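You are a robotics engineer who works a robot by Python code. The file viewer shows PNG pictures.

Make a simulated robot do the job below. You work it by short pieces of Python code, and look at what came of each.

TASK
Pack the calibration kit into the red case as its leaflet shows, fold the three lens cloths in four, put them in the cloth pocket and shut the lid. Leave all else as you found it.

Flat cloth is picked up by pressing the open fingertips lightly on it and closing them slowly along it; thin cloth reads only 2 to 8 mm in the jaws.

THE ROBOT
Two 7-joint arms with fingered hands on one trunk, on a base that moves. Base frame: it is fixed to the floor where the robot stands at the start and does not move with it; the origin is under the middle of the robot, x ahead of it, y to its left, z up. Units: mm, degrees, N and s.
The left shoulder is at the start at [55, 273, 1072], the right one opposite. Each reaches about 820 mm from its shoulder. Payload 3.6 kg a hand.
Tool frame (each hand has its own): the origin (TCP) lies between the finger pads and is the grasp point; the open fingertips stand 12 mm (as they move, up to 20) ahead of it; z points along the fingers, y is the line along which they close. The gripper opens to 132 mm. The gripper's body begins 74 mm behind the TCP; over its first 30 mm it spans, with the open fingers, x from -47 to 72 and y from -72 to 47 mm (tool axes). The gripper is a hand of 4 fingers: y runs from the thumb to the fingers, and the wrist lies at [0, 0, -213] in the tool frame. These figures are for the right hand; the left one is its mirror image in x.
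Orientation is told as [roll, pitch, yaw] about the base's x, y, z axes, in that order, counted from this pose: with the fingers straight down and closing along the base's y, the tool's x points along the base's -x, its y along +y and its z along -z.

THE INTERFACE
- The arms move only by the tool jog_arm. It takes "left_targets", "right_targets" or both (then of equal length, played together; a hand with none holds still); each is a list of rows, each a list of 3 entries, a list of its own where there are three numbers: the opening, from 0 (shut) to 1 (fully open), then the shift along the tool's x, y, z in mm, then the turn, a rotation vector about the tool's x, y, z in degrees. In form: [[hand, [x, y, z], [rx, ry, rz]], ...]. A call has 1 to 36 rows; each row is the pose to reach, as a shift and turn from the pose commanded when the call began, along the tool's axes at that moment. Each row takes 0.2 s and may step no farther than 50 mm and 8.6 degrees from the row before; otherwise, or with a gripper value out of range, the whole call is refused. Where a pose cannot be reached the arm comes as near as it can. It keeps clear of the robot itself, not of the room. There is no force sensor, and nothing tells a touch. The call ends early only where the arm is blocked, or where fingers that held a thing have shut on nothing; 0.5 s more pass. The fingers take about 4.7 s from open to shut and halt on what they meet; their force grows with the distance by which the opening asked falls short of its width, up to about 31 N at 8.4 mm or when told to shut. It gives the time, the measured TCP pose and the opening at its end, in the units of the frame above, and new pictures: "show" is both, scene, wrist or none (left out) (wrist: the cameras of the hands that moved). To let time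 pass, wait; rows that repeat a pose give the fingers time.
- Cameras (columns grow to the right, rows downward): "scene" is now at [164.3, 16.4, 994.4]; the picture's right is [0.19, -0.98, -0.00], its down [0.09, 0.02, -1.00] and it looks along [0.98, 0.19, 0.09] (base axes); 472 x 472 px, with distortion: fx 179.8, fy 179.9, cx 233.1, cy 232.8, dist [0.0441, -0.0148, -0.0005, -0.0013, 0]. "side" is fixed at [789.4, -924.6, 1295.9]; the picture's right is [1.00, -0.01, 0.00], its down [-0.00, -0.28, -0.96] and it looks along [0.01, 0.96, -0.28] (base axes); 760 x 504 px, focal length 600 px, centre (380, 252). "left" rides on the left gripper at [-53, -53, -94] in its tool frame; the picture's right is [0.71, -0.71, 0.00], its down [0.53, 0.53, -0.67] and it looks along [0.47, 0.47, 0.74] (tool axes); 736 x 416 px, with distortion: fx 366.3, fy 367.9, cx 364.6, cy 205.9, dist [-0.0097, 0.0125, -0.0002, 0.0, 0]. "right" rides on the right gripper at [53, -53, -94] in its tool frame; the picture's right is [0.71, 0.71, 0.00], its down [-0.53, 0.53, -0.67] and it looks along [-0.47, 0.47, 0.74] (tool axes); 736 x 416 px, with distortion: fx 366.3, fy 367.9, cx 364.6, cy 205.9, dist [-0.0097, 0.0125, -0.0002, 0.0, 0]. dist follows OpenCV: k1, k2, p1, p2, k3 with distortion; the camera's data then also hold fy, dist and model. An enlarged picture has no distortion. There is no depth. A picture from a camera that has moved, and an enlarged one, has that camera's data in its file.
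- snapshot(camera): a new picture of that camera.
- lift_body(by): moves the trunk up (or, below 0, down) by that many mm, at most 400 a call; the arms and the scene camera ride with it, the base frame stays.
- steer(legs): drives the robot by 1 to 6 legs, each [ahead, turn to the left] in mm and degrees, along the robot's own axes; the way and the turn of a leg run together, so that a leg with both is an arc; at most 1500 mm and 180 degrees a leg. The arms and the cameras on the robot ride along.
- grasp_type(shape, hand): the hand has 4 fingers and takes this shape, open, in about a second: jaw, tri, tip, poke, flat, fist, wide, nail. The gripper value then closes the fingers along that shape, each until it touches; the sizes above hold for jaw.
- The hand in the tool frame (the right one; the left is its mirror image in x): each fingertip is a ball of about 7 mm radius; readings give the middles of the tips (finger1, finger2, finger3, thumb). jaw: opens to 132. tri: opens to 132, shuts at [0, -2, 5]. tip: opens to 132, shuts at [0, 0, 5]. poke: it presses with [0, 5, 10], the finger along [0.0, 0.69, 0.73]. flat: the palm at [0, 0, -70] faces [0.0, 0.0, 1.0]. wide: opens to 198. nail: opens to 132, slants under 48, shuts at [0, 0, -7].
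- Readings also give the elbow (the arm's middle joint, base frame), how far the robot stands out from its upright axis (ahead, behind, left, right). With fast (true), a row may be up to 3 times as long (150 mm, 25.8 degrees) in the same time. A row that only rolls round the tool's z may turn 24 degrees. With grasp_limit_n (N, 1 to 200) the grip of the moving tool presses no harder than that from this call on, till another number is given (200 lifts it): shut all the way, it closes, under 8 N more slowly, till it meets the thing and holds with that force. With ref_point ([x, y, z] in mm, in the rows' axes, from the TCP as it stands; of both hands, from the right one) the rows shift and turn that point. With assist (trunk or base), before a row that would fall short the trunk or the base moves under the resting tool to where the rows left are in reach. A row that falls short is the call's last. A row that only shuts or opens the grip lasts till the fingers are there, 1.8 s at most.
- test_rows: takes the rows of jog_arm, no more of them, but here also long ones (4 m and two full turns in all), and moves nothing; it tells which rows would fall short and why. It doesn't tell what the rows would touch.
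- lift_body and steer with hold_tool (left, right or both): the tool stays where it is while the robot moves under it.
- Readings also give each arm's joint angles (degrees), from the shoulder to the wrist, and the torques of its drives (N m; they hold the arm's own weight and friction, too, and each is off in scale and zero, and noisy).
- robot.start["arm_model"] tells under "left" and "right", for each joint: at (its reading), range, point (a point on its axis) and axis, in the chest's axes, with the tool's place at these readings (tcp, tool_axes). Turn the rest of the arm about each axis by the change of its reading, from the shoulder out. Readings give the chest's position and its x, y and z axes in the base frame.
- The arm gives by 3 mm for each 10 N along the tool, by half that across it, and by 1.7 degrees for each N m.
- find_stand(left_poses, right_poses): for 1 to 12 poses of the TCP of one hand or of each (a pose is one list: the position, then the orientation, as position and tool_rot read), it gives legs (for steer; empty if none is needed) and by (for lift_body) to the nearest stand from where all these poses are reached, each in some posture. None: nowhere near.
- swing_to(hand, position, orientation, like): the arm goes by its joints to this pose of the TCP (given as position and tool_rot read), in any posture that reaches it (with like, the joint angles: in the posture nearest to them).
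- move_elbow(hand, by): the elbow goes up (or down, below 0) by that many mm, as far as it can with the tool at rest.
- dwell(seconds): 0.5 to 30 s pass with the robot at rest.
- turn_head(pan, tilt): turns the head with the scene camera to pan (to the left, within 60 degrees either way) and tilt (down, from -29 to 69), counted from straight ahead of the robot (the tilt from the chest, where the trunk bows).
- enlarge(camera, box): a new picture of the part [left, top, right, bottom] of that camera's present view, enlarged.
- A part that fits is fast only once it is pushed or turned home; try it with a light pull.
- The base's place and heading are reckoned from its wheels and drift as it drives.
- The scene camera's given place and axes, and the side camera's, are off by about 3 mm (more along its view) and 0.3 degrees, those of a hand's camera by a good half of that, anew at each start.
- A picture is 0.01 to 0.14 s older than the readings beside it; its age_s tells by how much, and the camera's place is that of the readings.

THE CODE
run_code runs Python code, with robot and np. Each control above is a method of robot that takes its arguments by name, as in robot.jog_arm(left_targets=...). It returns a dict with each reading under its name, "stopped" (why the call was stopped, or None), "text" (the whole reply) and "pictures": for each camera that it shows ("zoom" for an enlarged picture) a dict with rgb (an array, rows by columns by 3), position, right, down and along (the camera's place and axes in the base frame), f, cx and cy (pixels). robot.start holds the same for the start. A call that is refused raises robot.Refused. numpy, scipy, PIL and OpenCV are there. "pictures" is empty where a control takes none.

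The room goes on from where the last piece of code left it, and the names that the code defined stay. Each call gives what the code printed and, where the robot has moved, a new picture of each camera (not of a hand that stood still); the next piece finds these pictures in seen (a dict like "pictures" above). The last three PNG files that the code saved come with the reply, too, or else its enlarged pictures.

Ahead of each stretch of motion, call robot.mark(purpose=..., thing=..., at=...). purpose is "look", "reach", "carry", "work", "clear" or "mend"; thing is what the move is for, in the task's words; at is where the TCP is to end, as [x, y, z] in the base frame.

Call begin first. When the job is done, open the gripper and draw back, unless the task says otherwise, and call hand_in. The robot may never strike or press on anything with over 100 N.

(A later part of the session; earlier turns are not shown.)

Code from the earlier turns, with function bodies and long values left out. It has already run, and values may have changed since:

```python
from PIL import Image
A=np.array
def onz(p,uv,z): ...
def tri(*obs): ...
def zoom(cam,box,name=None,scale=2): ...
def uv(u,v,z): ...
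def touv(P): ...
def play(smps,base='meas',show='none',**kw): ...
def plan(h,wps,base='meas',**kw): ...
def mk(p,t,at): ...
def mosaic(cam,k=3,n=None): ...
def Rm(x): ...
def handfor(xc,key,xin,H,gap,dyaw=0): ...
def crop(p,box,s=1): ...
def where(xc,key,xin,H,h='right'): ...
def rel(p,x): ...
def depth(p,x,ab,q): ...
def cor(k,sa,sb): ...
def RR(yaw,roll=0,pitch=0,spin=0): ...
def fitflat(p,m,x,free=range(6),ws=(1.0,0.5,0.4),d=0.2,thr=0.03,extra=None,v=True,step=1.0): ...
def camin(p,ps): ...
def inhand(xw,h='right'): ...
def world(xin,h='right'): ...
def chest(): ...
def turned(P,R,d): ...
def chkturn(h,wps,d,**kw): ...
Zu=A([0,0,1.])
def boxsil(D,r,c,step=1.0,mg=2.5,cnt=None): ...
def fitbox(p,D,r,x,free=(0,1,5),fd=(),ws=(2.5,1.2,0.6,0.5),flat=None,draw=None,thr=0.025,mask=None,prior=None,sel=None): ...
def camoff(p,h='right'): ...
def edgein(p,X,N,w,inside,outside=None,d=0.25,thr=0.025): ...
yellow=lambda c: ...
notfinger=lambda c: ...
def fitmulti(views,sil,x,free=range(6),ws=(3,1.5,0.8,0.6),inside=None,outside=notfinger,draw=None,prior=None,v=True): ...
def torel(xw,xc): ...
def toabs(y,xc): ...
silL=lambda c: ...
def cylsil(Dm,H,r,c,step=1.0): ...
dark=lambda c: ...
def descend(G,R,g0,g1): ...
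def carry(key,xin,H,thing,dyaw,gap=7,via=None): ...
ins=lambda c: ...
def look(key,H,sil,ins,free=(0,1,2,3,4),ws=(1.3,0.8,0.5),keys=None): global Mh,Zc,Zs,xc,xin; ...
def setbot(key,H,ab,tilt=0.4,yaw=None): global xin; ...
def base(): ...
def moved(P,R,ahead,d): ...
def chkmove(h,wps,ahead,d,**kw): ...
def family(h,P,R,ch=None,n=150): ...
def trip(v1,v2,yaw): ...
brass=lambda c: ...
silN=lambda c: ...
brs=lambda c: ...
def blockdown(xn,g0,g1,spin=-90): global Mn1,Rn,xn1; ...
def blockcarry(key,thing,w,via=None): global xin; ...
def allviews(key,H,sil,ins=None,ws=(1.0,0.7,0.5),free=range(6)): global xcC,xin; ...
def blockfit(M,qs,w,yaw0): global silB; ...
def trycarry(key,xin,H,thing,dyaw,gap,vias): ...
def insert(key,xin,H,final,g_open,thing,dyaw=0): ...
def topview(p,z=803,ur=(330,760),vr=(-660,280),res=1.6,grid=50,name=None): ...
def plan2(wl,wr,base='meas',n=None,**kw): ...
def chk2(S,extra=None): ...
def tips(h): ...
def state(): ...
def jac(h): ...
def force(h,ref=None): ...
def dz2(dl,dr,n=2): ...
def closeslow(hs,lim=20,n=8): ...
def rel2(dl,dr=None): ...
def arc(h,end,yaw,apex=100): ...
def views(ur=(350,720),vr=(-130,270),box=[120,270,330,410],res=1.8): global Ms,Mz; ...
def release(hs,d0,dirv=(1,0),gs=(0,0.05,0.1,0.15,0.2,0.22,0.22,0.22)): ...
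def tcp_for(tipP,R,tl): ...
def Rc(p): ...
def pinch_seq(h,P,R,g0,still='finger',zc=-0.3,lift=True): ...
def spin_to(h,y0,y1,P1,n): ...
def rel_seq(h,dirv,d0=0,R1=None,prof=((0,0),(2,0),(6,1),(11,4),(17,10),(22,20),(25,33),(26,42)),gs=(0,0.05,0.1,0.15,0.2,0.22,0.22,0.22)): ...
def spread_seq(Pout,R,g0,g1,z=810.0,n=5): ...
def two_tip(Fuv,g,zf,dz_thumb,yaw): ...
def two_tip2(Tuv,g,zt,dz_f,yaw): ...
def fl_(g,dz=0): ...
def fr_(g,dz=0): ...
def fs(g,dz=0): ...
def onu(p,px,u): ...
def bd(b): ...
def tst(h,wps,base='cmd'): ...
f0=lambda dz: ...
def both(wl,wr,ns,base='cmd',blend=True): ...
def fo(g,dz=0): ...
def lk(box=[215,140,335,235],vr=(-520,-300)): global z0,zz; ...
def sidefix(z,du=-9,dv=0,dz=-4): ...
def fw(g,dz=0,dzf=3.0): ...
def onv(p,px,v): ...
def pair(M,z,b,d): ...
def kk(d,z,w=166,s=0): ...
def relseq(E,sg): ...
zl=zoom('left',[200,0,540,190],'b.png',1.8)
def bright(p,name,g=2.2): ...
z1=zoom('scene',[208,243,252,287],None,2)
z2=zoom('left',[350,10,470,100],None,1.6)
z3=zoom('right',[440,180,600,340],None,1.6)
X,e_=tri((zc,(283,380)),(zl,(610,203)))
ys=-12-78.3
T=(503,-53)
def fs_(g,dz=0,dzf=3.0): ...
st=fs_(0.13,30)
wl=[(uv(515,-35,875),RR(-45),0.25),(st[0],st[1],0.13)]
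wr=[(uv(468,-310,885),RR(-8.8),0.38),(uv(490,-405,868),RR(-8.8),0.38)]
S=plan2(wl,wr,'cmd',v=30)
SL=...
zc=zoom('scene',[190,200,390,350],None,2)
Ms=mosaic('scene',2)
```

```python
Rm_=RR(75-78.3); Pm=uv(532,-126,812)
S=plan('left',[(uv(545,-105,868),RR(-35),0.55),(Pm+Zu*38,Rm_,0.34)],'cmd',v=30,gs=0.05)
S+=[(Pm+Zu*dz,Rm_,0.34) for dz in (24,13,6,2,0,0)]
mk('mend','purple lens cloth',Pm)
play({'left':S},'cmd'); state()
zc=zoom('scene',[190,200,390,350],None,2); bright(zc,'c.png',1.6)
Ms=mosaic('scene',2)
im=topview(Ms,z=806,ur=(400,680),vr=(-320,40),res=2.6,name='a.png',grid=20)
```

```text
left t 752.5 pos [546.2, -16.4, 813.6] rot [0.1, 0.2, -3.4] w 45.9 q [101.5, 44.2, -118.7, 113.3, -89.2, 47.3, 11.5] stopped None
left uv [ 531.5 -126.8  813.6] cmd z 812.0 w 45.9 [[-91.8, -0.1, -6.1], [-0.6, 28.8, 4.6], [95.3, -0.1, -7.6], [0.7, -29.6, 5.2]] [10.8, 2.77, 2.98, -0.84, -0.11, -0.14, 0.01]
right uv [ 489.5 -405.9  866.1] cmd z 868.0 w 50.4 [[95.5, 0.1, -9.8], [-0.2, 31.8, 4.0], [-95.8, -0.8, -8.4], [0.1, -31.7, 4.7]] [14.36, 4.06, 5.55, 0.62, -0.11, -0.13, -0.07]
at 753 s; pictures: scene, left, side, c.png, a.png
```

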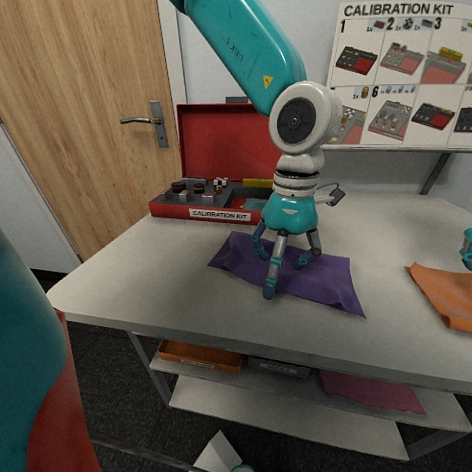

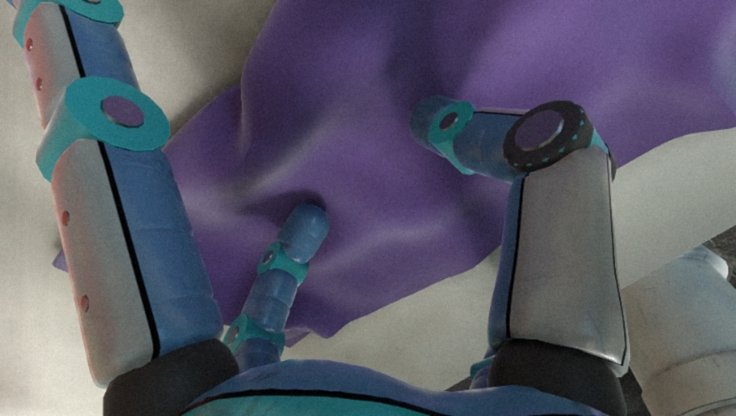

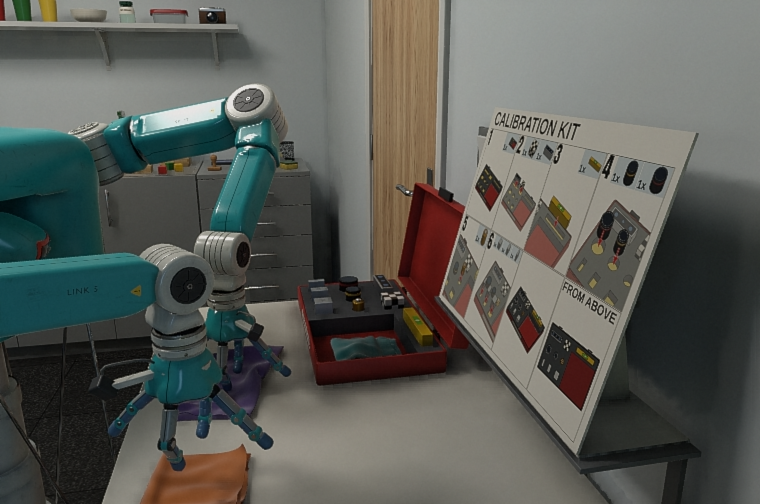

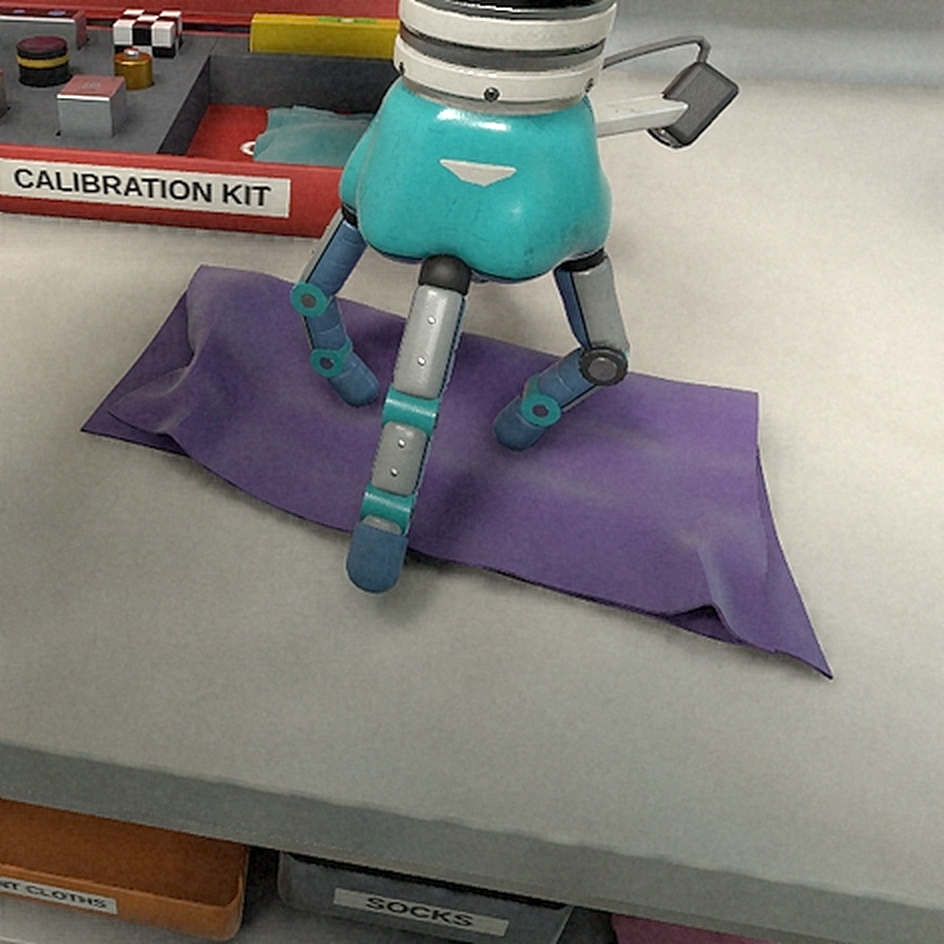

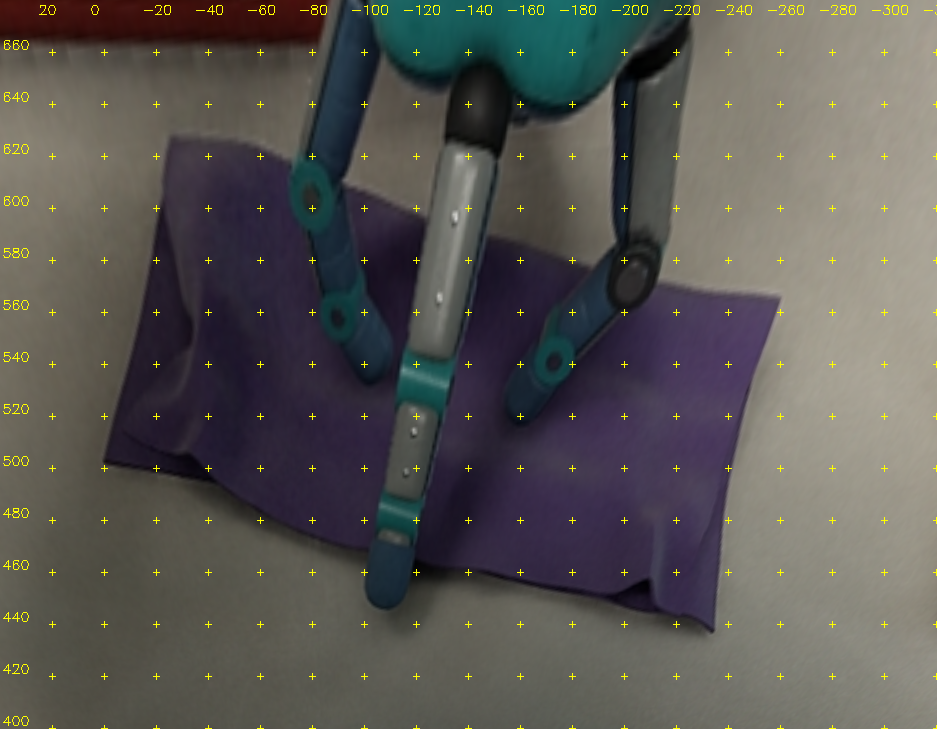

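```python
S=[(Pm,Rm_,float(g)) for g in np.r_[np.arange(0.31,0.03,-0.03),0,0]]
mk('work','purple lens cloth',Pm)
play({'left':S},'cmd',grasp_limit_n=16); state()
zc=zoom('scene',[200,210,380,340],None,2); bright(zc,'c.png',1.6)
pl=mosaic('left',2); bright(pl,'b.png',1.5)
zs=zoom('side',[170,330,300,430],None,1.5); bright(zs,'a.png',1.6)
```

```text
left t 757.5 pos [546.0, -16.0, 812.0] rot [0.1, 0.2, -3.4] w 12.0 q [101.4, 44.1, -118.8, 113.3, -89.4, 47.2, 11.7] stopped None
left uv [ 531.4 -126.4  812. ] cmd z 812.0 w 12.0 [[-85.5, 0.1, 0.3], [-0.1, 3.3, -0.8], [75.7, 0.1, 3.4], [0.3, -7.3, 3.7]] [12.23, 3.21, 3.65, -0.67, -0.02, 0.0, 0.02]
right uv [ 489.8 -406.   865.8] cmd z 868.0 w 50.4 [[95.5, 0.1, -9.8], [-0.2, 31.8, 4.0], [-95.8, -0.8, -8.4], [0.1, -31.7, 4.7]] [14.61, 4.58, 5.27, 0.77, -0.06, -0.18, -0.03]
at 758 s; pictures: scene, left, side, c.png, b.png, a.png
```

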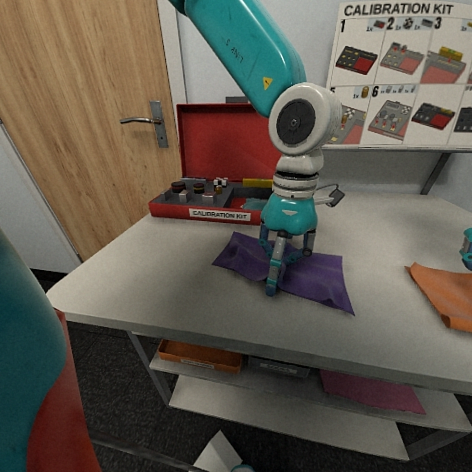

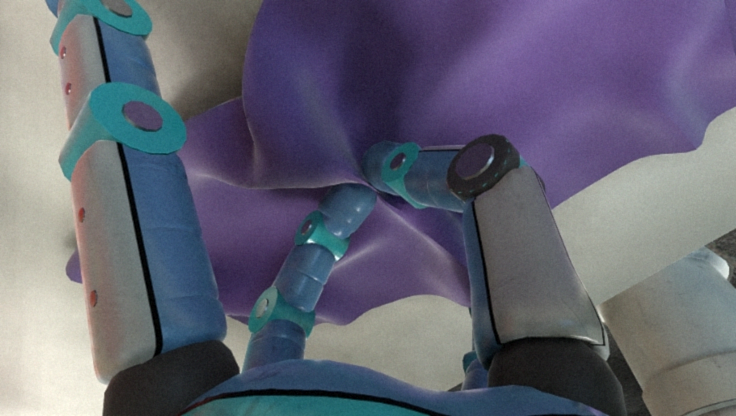

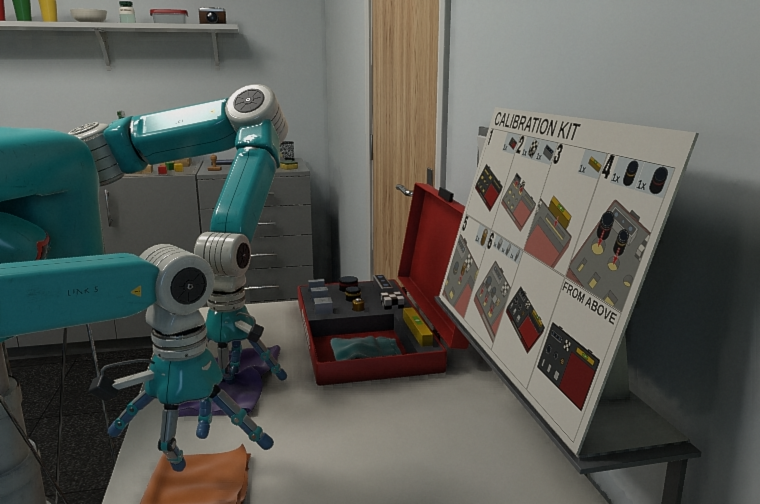

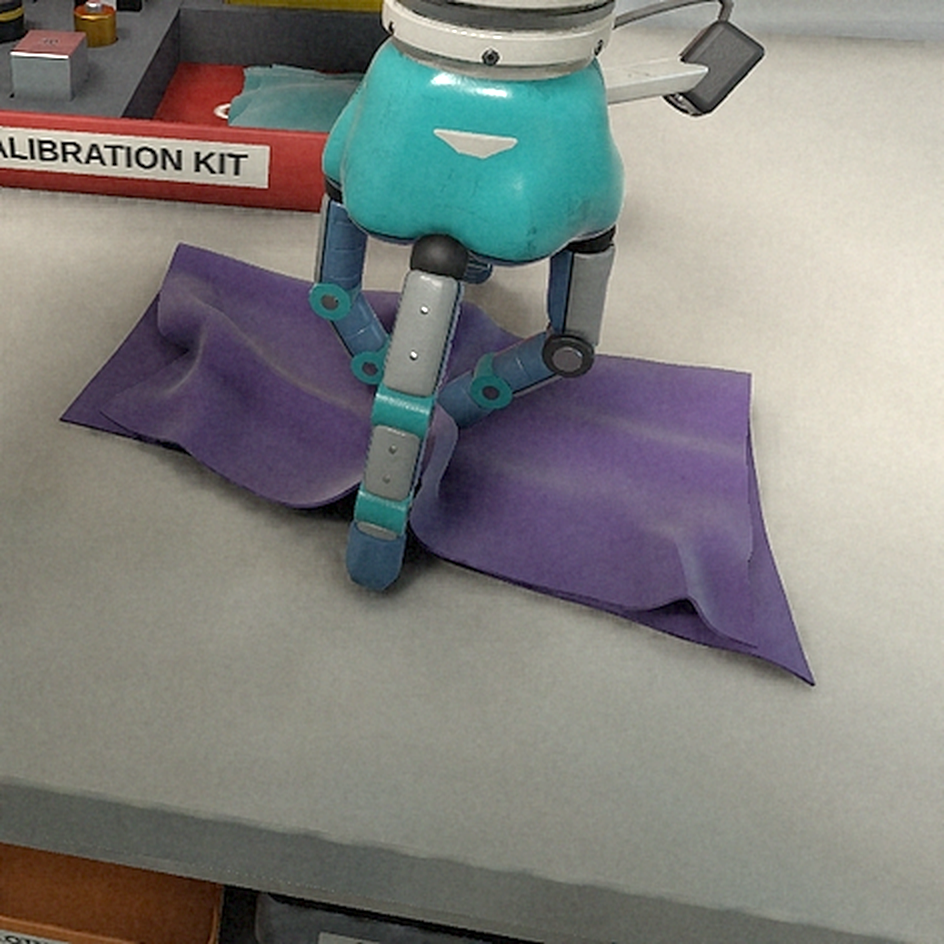

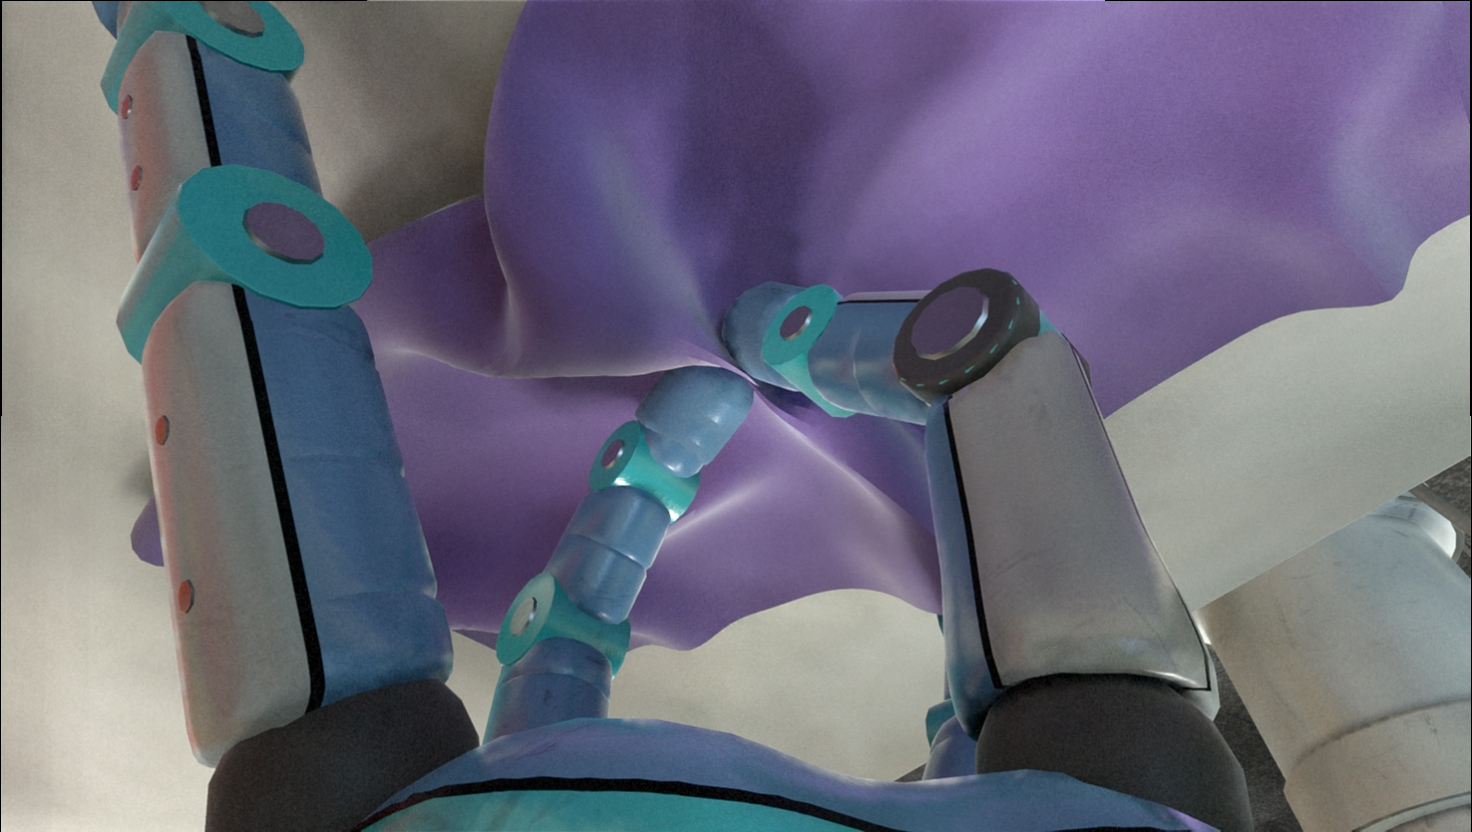

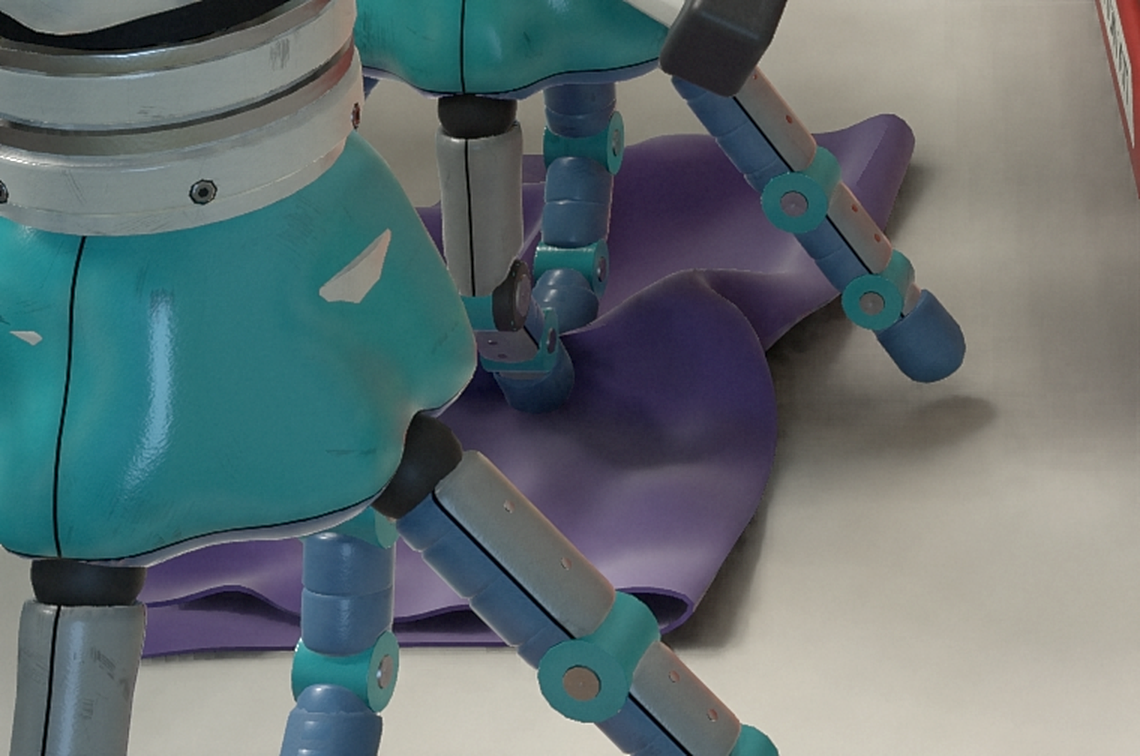

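```python
S=[(Pm+Zu*dz,Rm_,0.0) for dz in (4,12,22,33,42,45)]
mk('work','purple lens cloth',S[-1][0])
play({'left':S},'cmd'); state()
zc=zoom('scene',[200,200,370,335],None,2); bright(zc,'c.png',1.8)
zs=zoom('side',[170,330,300,430],None,1.5); bright(zs,'a.png',1.6)
```

```text
left t 759.0 pos [546.2, -16.1, 855.1] rot [0.1, 0.3, -3.4] w 11.8 q [105.8, 47.9, -116.0, 116.2, -84.1, 51.0, 8.9] stopped None
left uv [ 531.6 -126.5  855.1] cmd z 857.0 w 11.8 [[-85.5, 0.1, 0.3], [-0.1, 3.3, -0.8], [75.7, 0.1, 3.4], [0.3, -7.3, 3.7]] [13.34, 3.09, 4.75, -1.14, 0.05, 0.03, -0.02]
right uv [ 489.9 -406.1  865.8] cmd z 868.0 w 50.4 [[95.5, 0.1, -9.8], [-0.2, 31.8, 4.0], [-95.8, -0.8, -8.4], [0.1, -31.7, 4.7]] [14.47, 4.59, 5.45, 0.85, -0.1, -0.19, -0.08]
at 759 s; pictures: scene, left, side, c.png, a.png
```

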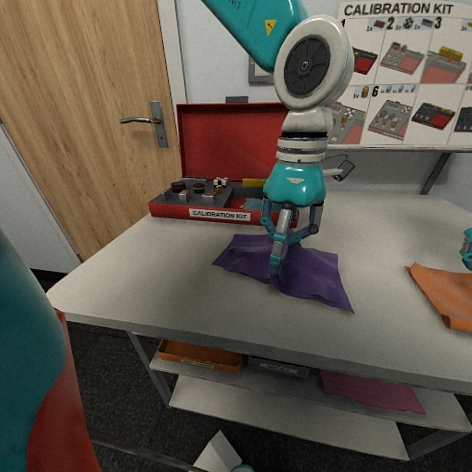

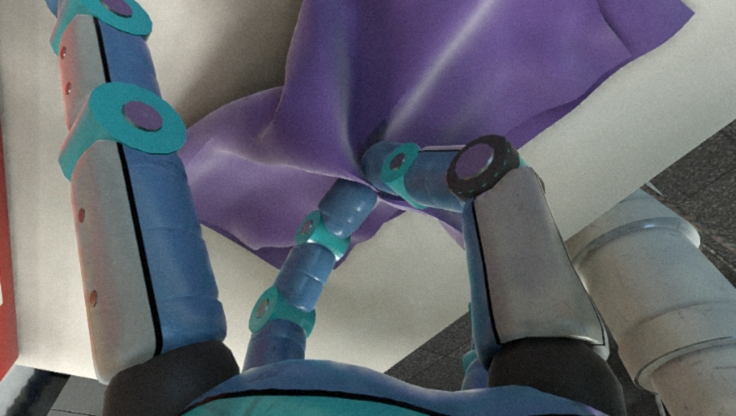

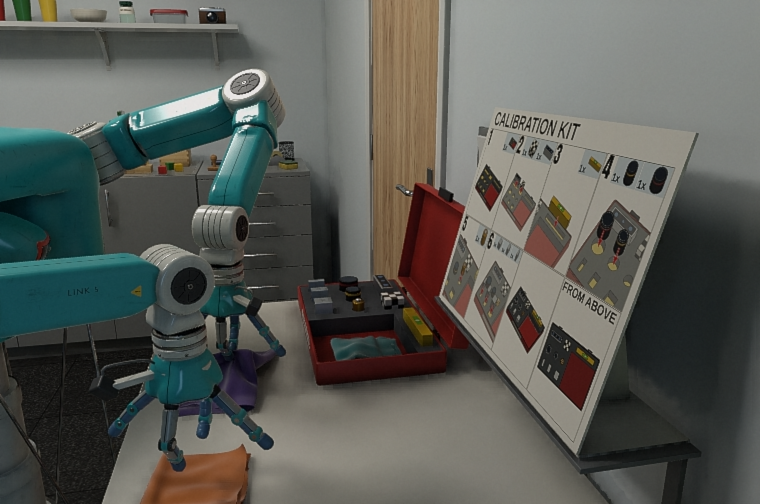

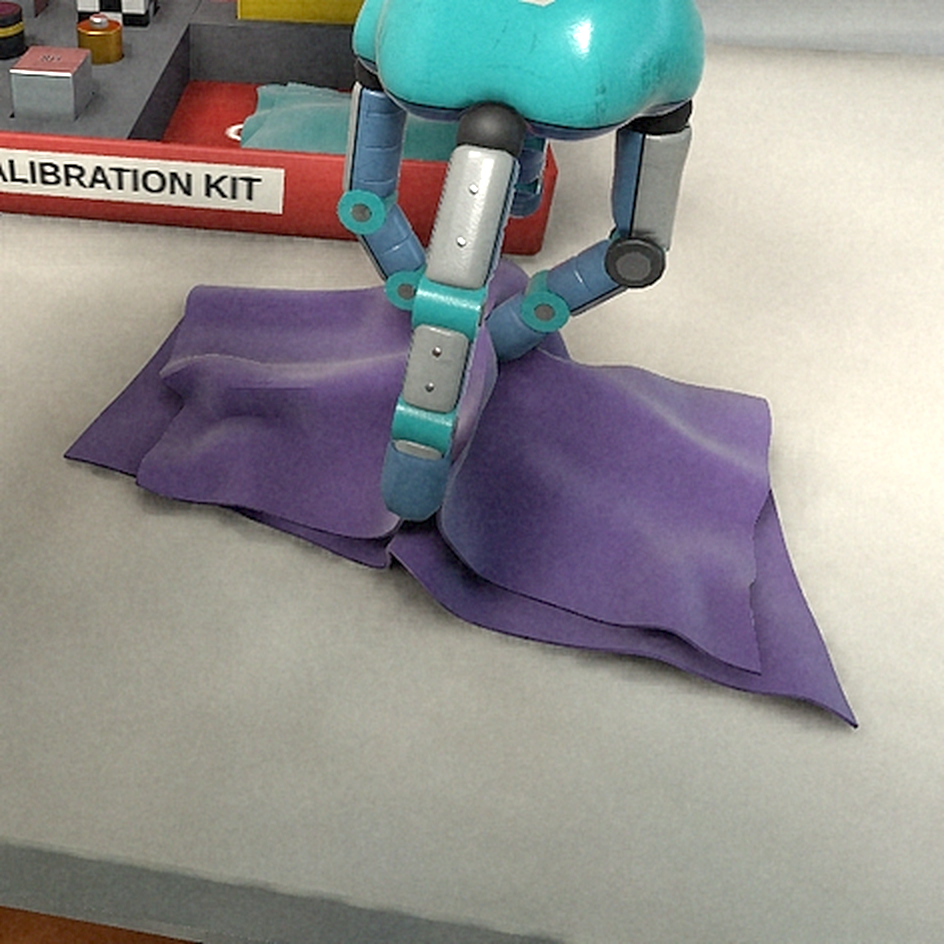

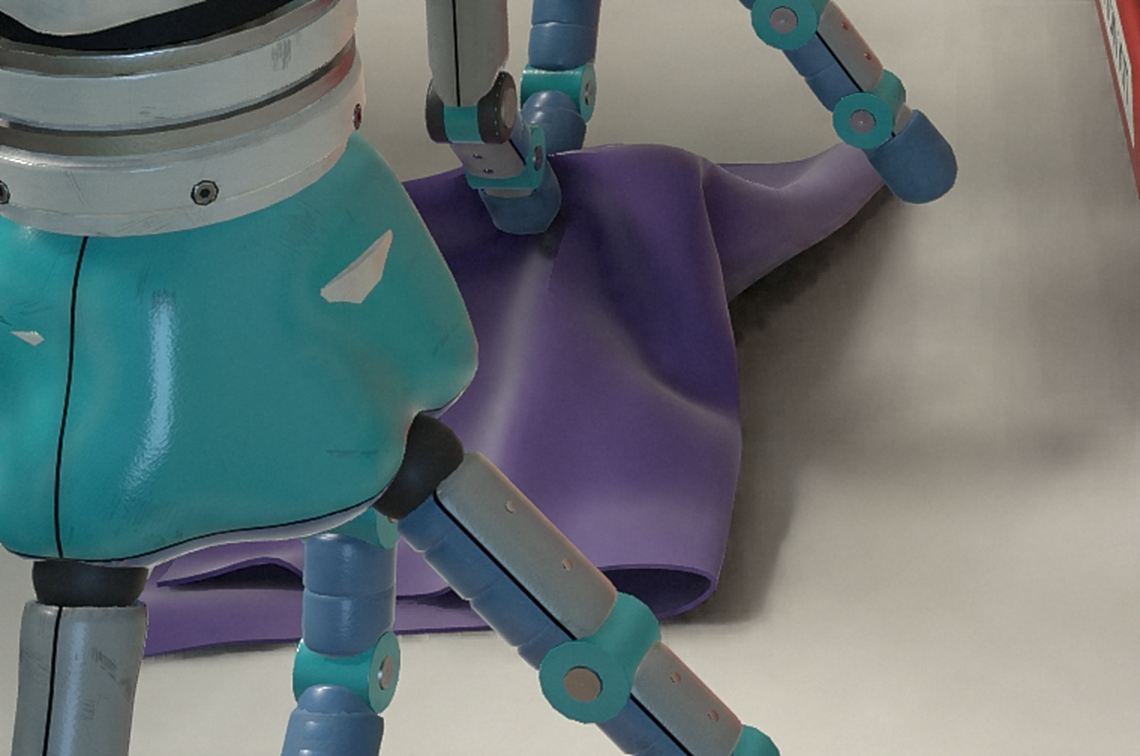

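```python
S=[(Pm+Zu*dz,Rm_,0.0) for dz in (38,26,15,8,5)]
S+=[(Pm+Zu*dz,Rm_,g) for dz,g in [(4,0.05),(3,0.1),(3,0.14)]]+[(Pm+Zu*2.5,Rm_,float(g)) for g in np.arange(0.18,0.87,0.04)]+[(Pm+Zu*dz,Rm_,0.9) for dz in (7,18,34,46)]
print(len(S))
mk('mend','purple lens cloth',Pm)
play({'left':S},'cmd'); state()
zc=zoom('scene',[190,200,390,350],None,2); bright(zc,'c.png',1.7)
Ms=mosaic('scene',2)
im=topview(Ms,z=806,ur=(400,680),vr=(-320,40),res=2.6,name='a.png',grid=20)
```

```text
30
left t 768.7 pos [546.2, -16.1, 857.0] rot [0.1, 0.3, -3.4] w 120.4 q [105.9, 48.1, -116.0, 116.3, -83.9, 51.1, 8.8] stopped None
left uv [ 531.6 -126.5  857. ] cmd z 858.0 w 120.4 [[-91.4, 0.6, -4.6], [0.3, 65.6, 4.8], [93.9, 0.3, -7.6], [-0.5, -67.6, 6.1]] [12.49, 2.79, 4.61, -0.53, -0.09, -0.11, 0.02]
right uv [ 489.8 -406.1  865.8] cmd z 868.0 w 50.4 [[95.5, 0.1, -9.8], [-0.2, 31.8, 4.0], [-95.8, -0.8, -8.4], [0.1, -31.7, 4.7]] [14.53, 4.69, 5.35, 0.9, -0.11, -0.15, -0.05]
at 769 s; pictures: scene, left, side, c.png, a.png
```

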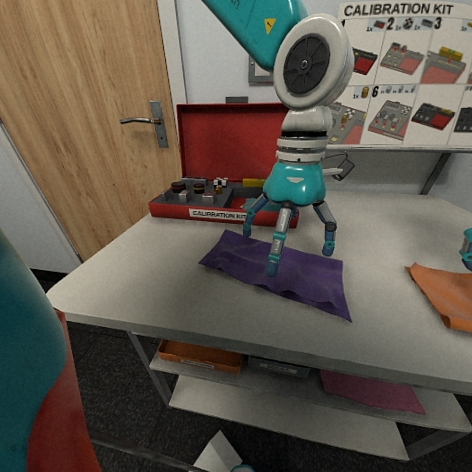

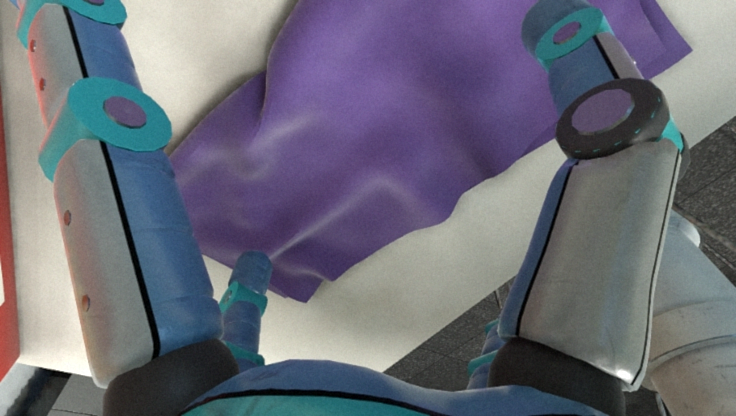

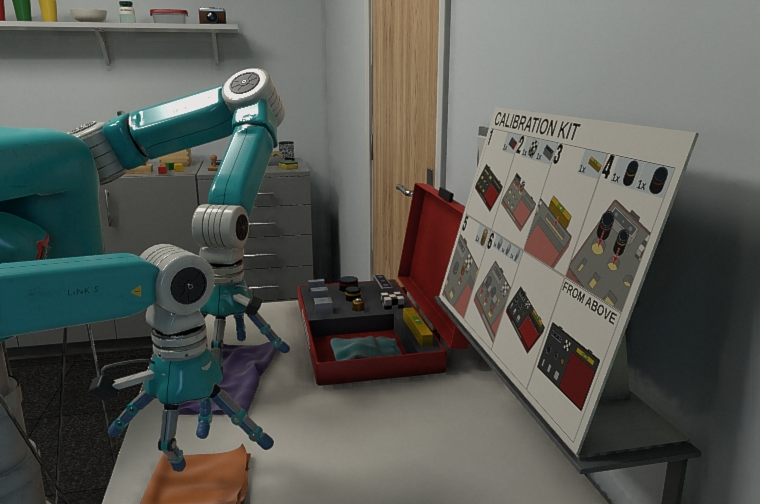

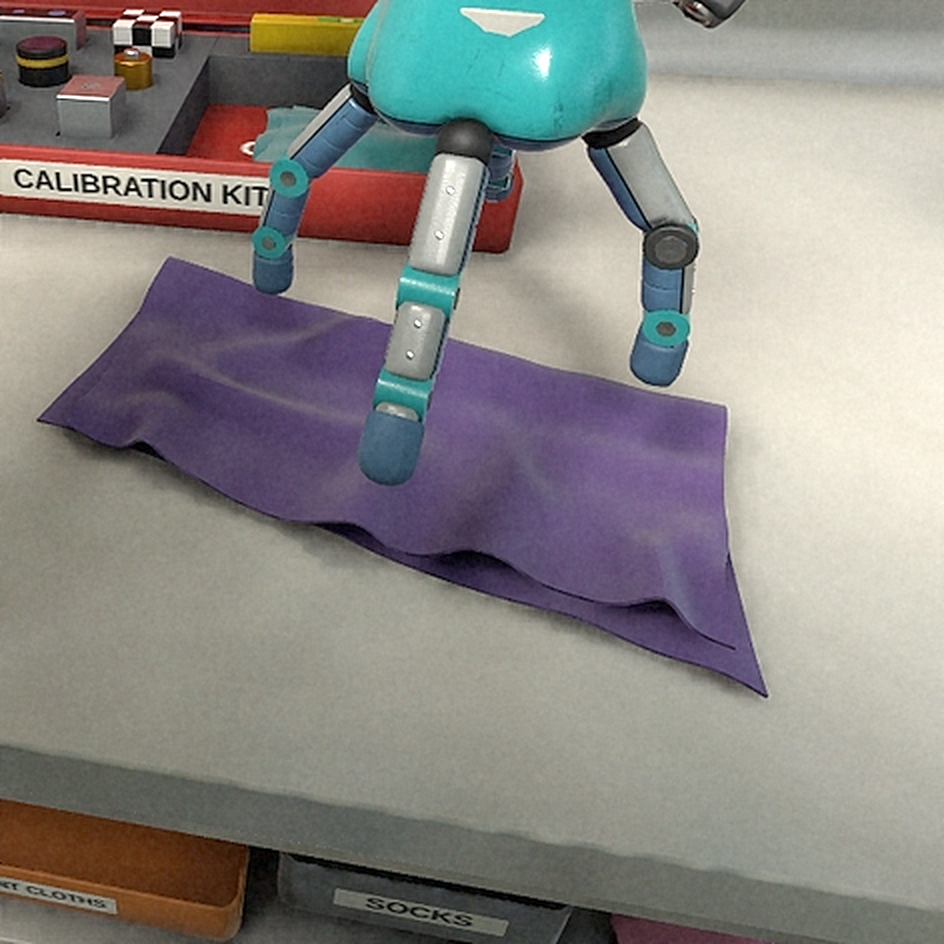

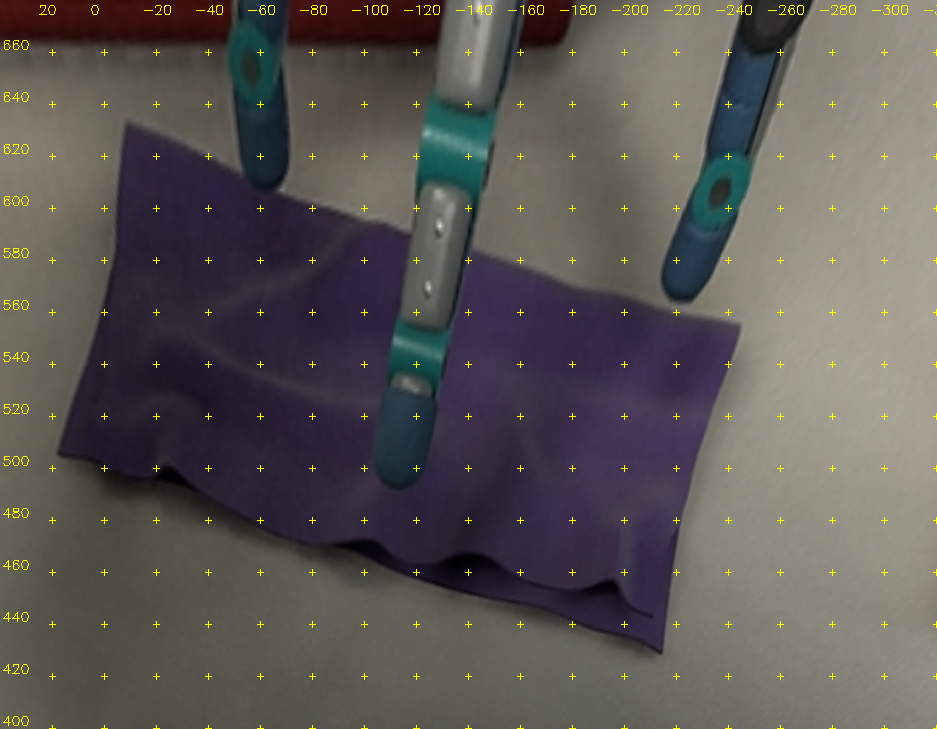

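```python
Rm_=RR(72-78.3); Pm=uv(530,-109,811)
S=plan('left',[(Pm+Zu*26,Rm_,0.68)],'cmd',n=6)
S+=[(Pm+Zu*dz,Rm_,0.68) for dz in (15,8,3,0,0)]
S+=[(Pm,Rm_,float(g)) for g in np.r_[np.arange(0.65,0.03,-0.03),0,0]]
print(len(S))
mk('work','purple lens cloth',Pm)
play({'left':S},'cmd',grasp_limit_n=16); state()
zc=zoom('scene',[200,200,370,335],None,2); bright(zc,'c.png',1.8)
pl=mosaic('left',2); bright(pl,'b.png',1.5)
zs=zoom('side',[170,330,300,430],None,1.5); bright(zs,'a.png',1.6)
```

```text
34
left t 782.5 pos [540.9, 0.1, 811.0] rot [0.1, 0.0, -6.4] w 13.4 q [101.5, 46.3, -120.1, 116.6, -92.5, 46.5, 10.7] stopped None
left uv [ 529.7 -109.6  811. ] cmd z 811.0 w 13.4 [[-75.2, -0.4, 3.9], [0.0, 6.4, 1.2], [80.0, 0.0, 3.4], [-0.1, -8.0, 1.4]] [11.81, 3.19, 3.47, -0.31, 0.0, 0.05, 0.0]
right uv [ 489.8 -406.   865.8] cmd z 868.0 w 50.4 [[95.5, 0.1, -9.8], [-0.2, 31.8, 4.0], [-95.8, -0.8, -8.4], [0.1, -31.7, 4.7]] [14.85, 4.6, 5.17, 0.84, -0.07, -0.13, -0.09]
at 786 s; pictures: scene, left, side, c.png, b.png, a.png
```

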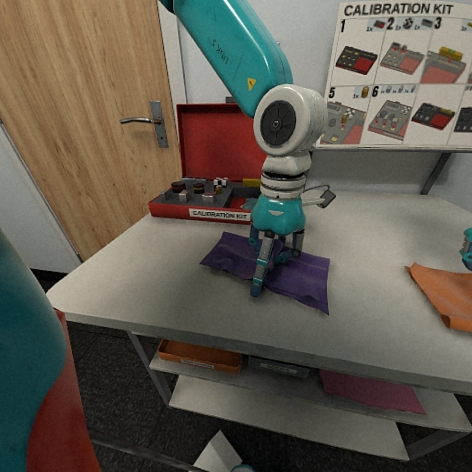

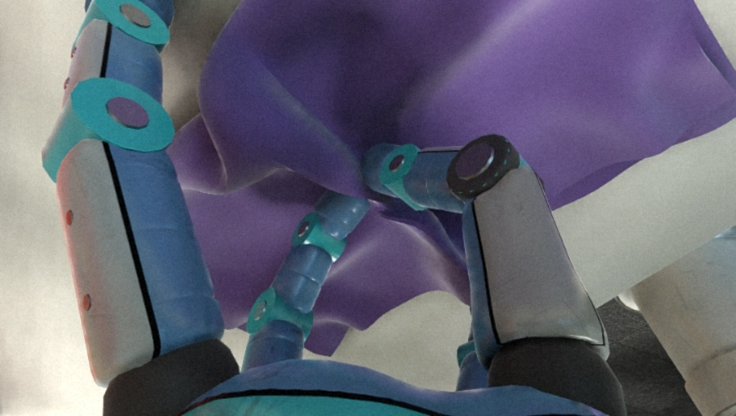

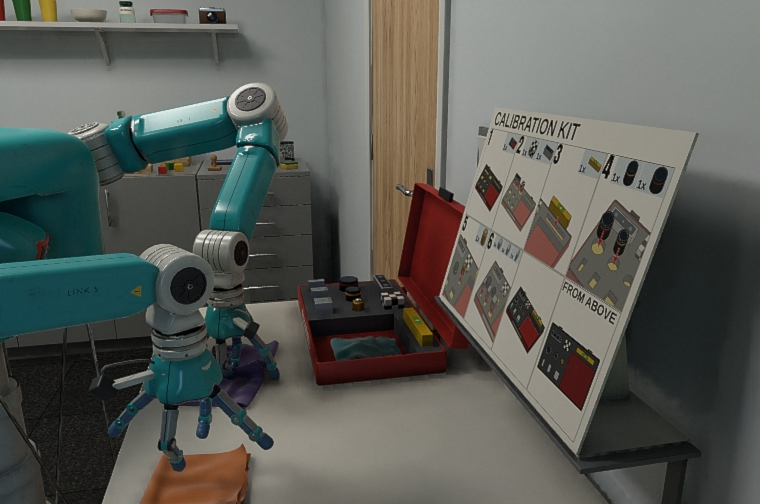

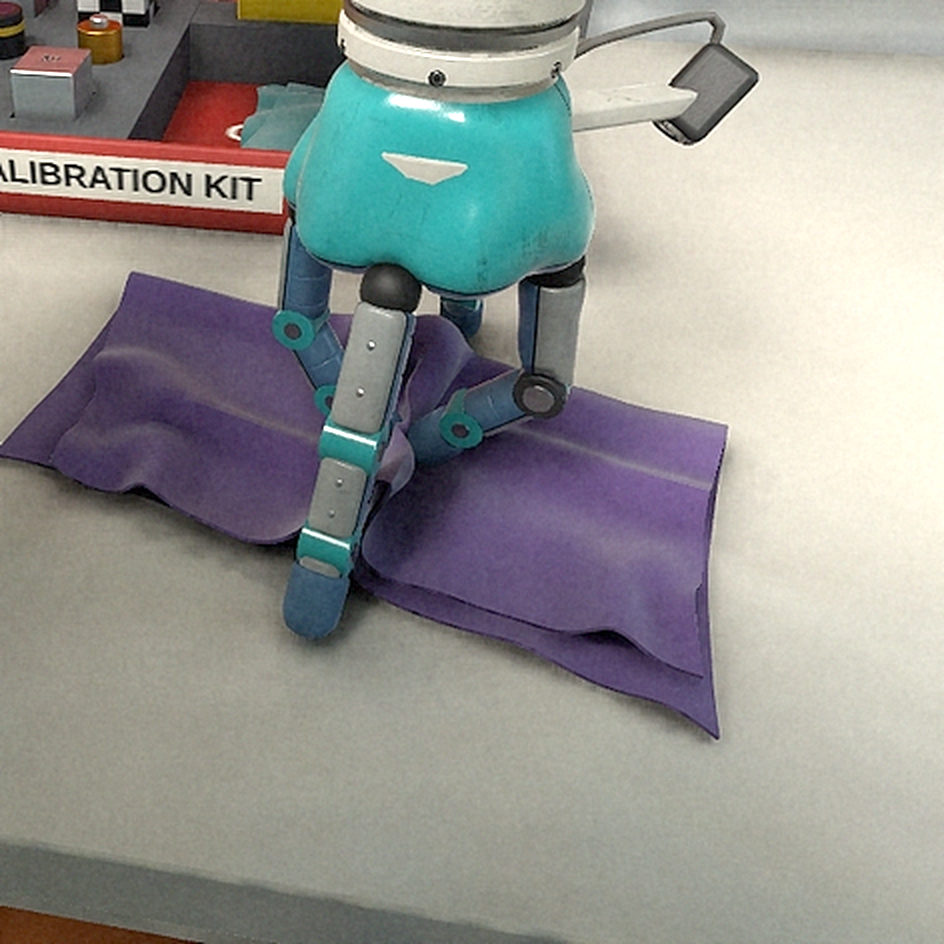

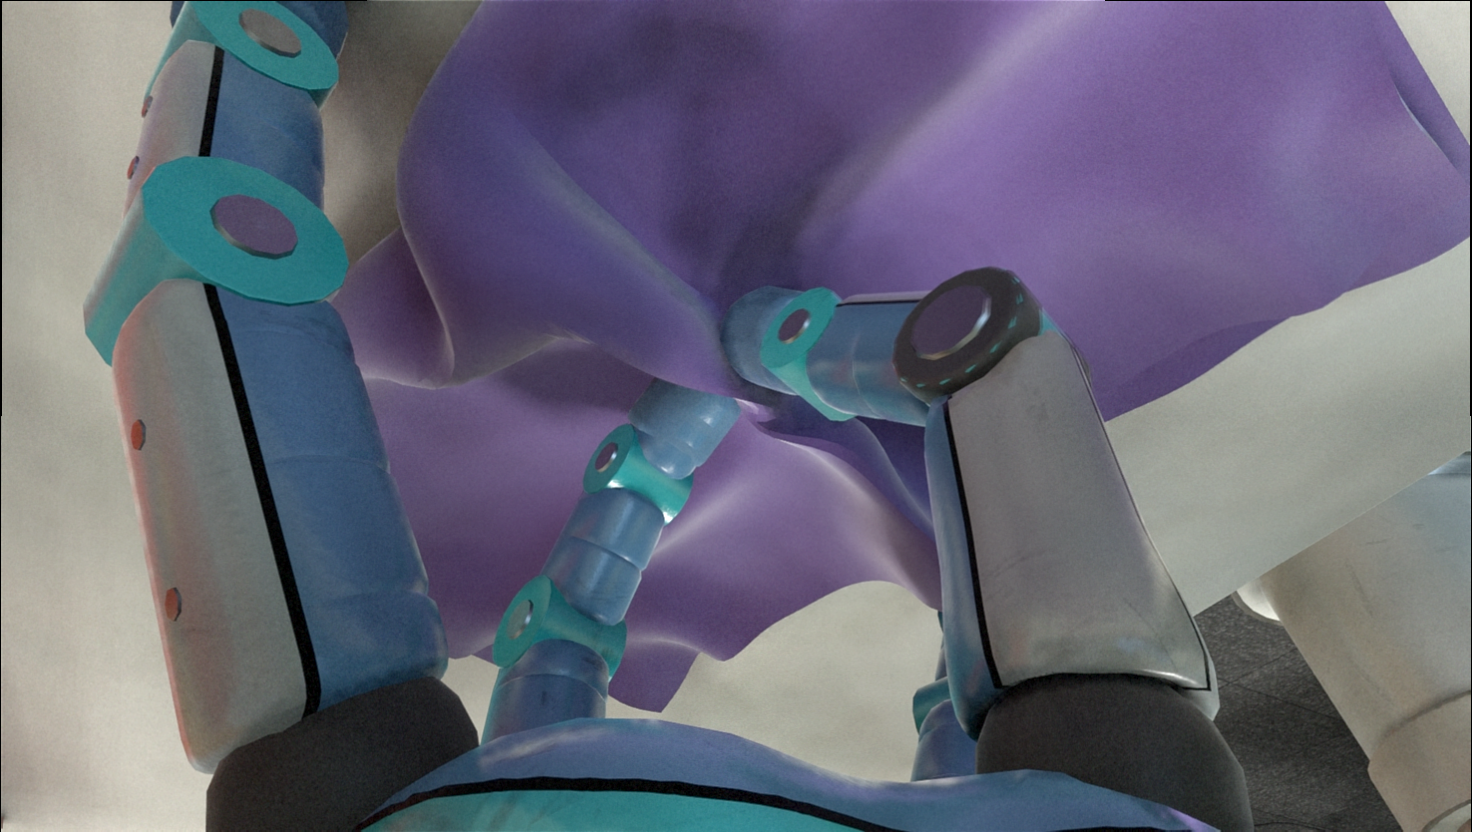

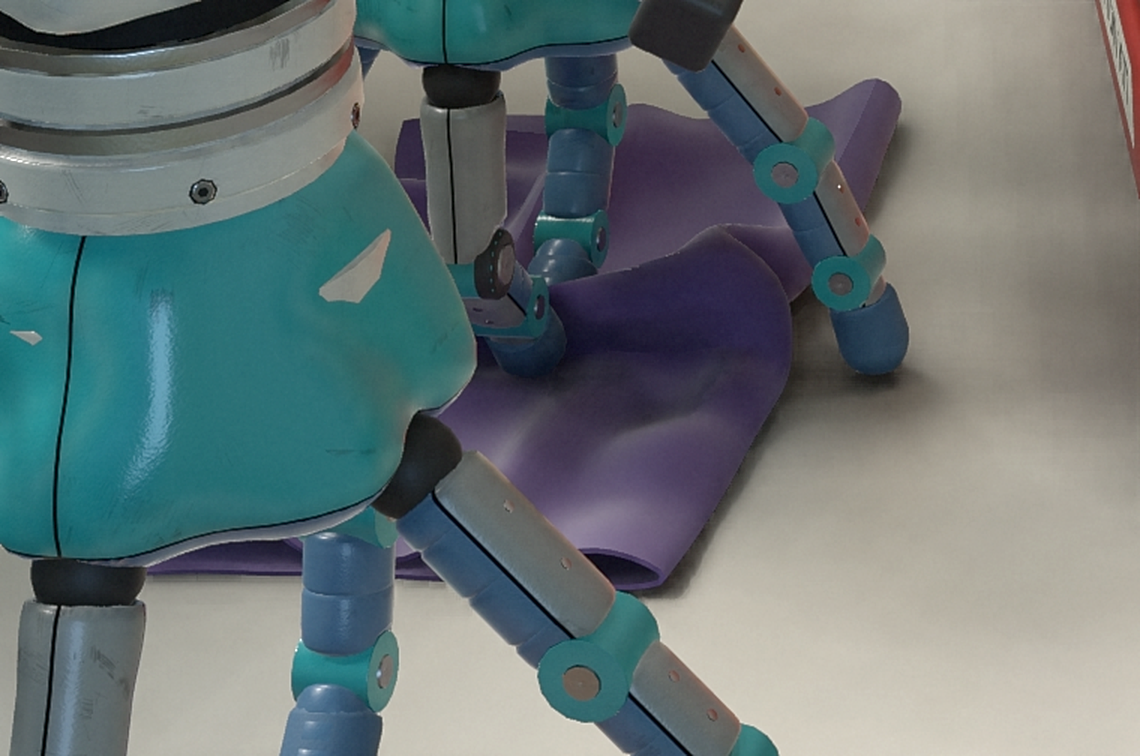

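```python
Ms=mosaic('scene',3)
im=topview(Ms,z=805,ur=(400,680),vr=(-280,50),res=3,name='a.png',grid=20)
im=np.clip((im/255.)**0.8*1.5*255,0,255).astype(np.uint8); Image.fromarray(im).save('a.png')
```

```text
at 792 s; pictures: a.png
```

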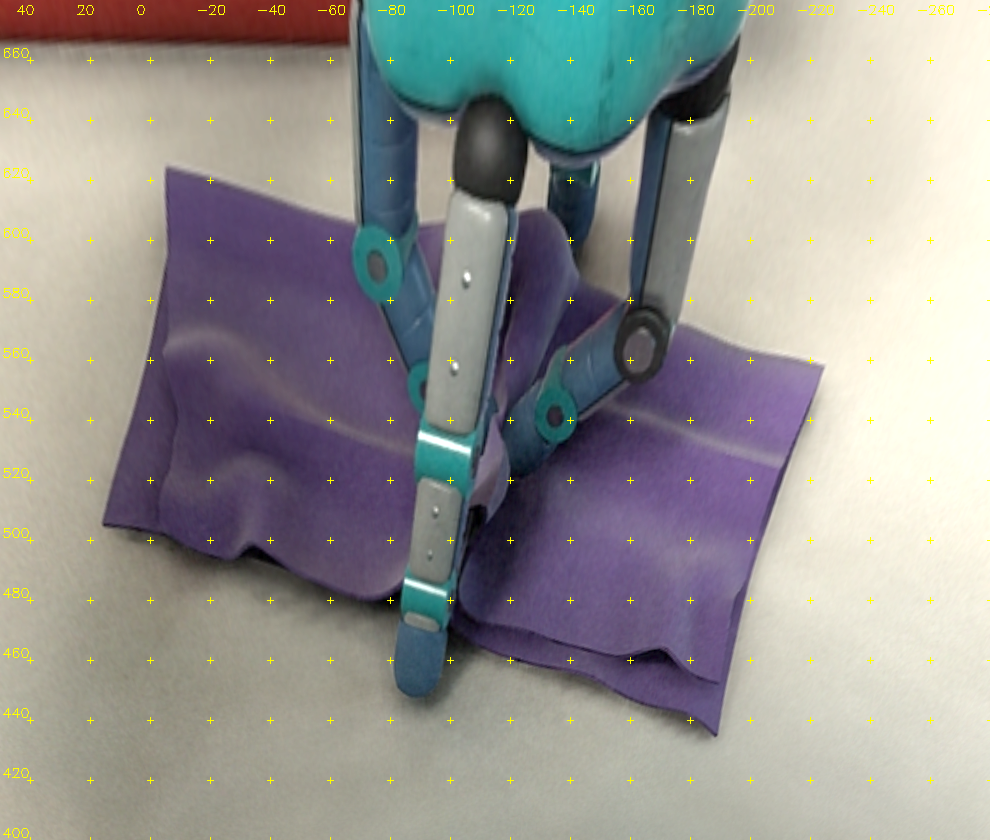

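```python
S=[(Pm+Zu*dz,Rm_,0.0) for dz in (4,12,22,32,39,41)]
mk('work','purple lens cloth',S[-1][0])
play({'left':S},'cmd'); state()
zc=zoom('scene',[190,200,360,335],None,2); bright(zc,'c.png',1.8)
zs=zoom('side',[170,330,300,430],None,1.5); bright(zs,'a.png',1.6)
```

```text
left t 793.5 pos [541.3, 0.4, 850.3] rot [0.1, 0.1, -6.4] w 11.2 q [105.7, 49.9, -117.7, 119.3, -87.1, 49.9, 7.7] stopped None
left uv [ 530.1 -109.4  850.3] cmd z 852.0 w 11.2 [[-75.7, -0.6, 4.7], [-0.4, 6.3, 1.9], [82.5, -0.1, 0.6], [-0.4, -8.2, 3.9]] [13.41, 3.81, 4.94, -0.54, 0.09, 0.07, -0.02]
right uv [ 489.9 -406.   865.7] cmd z 868.0 w 50.4 [[95.5, 0.1, -9.8], [-0.2, 31.8, 4.0], [-95.8, -0.8, -8.4], [0.1, -31.7, 4.7]] [14.58, 4.57, 5.45, 0.76, -0.08, -0.18, -0.04]
at 794 s; pictures: scene, left, side, c.png, a.png
```

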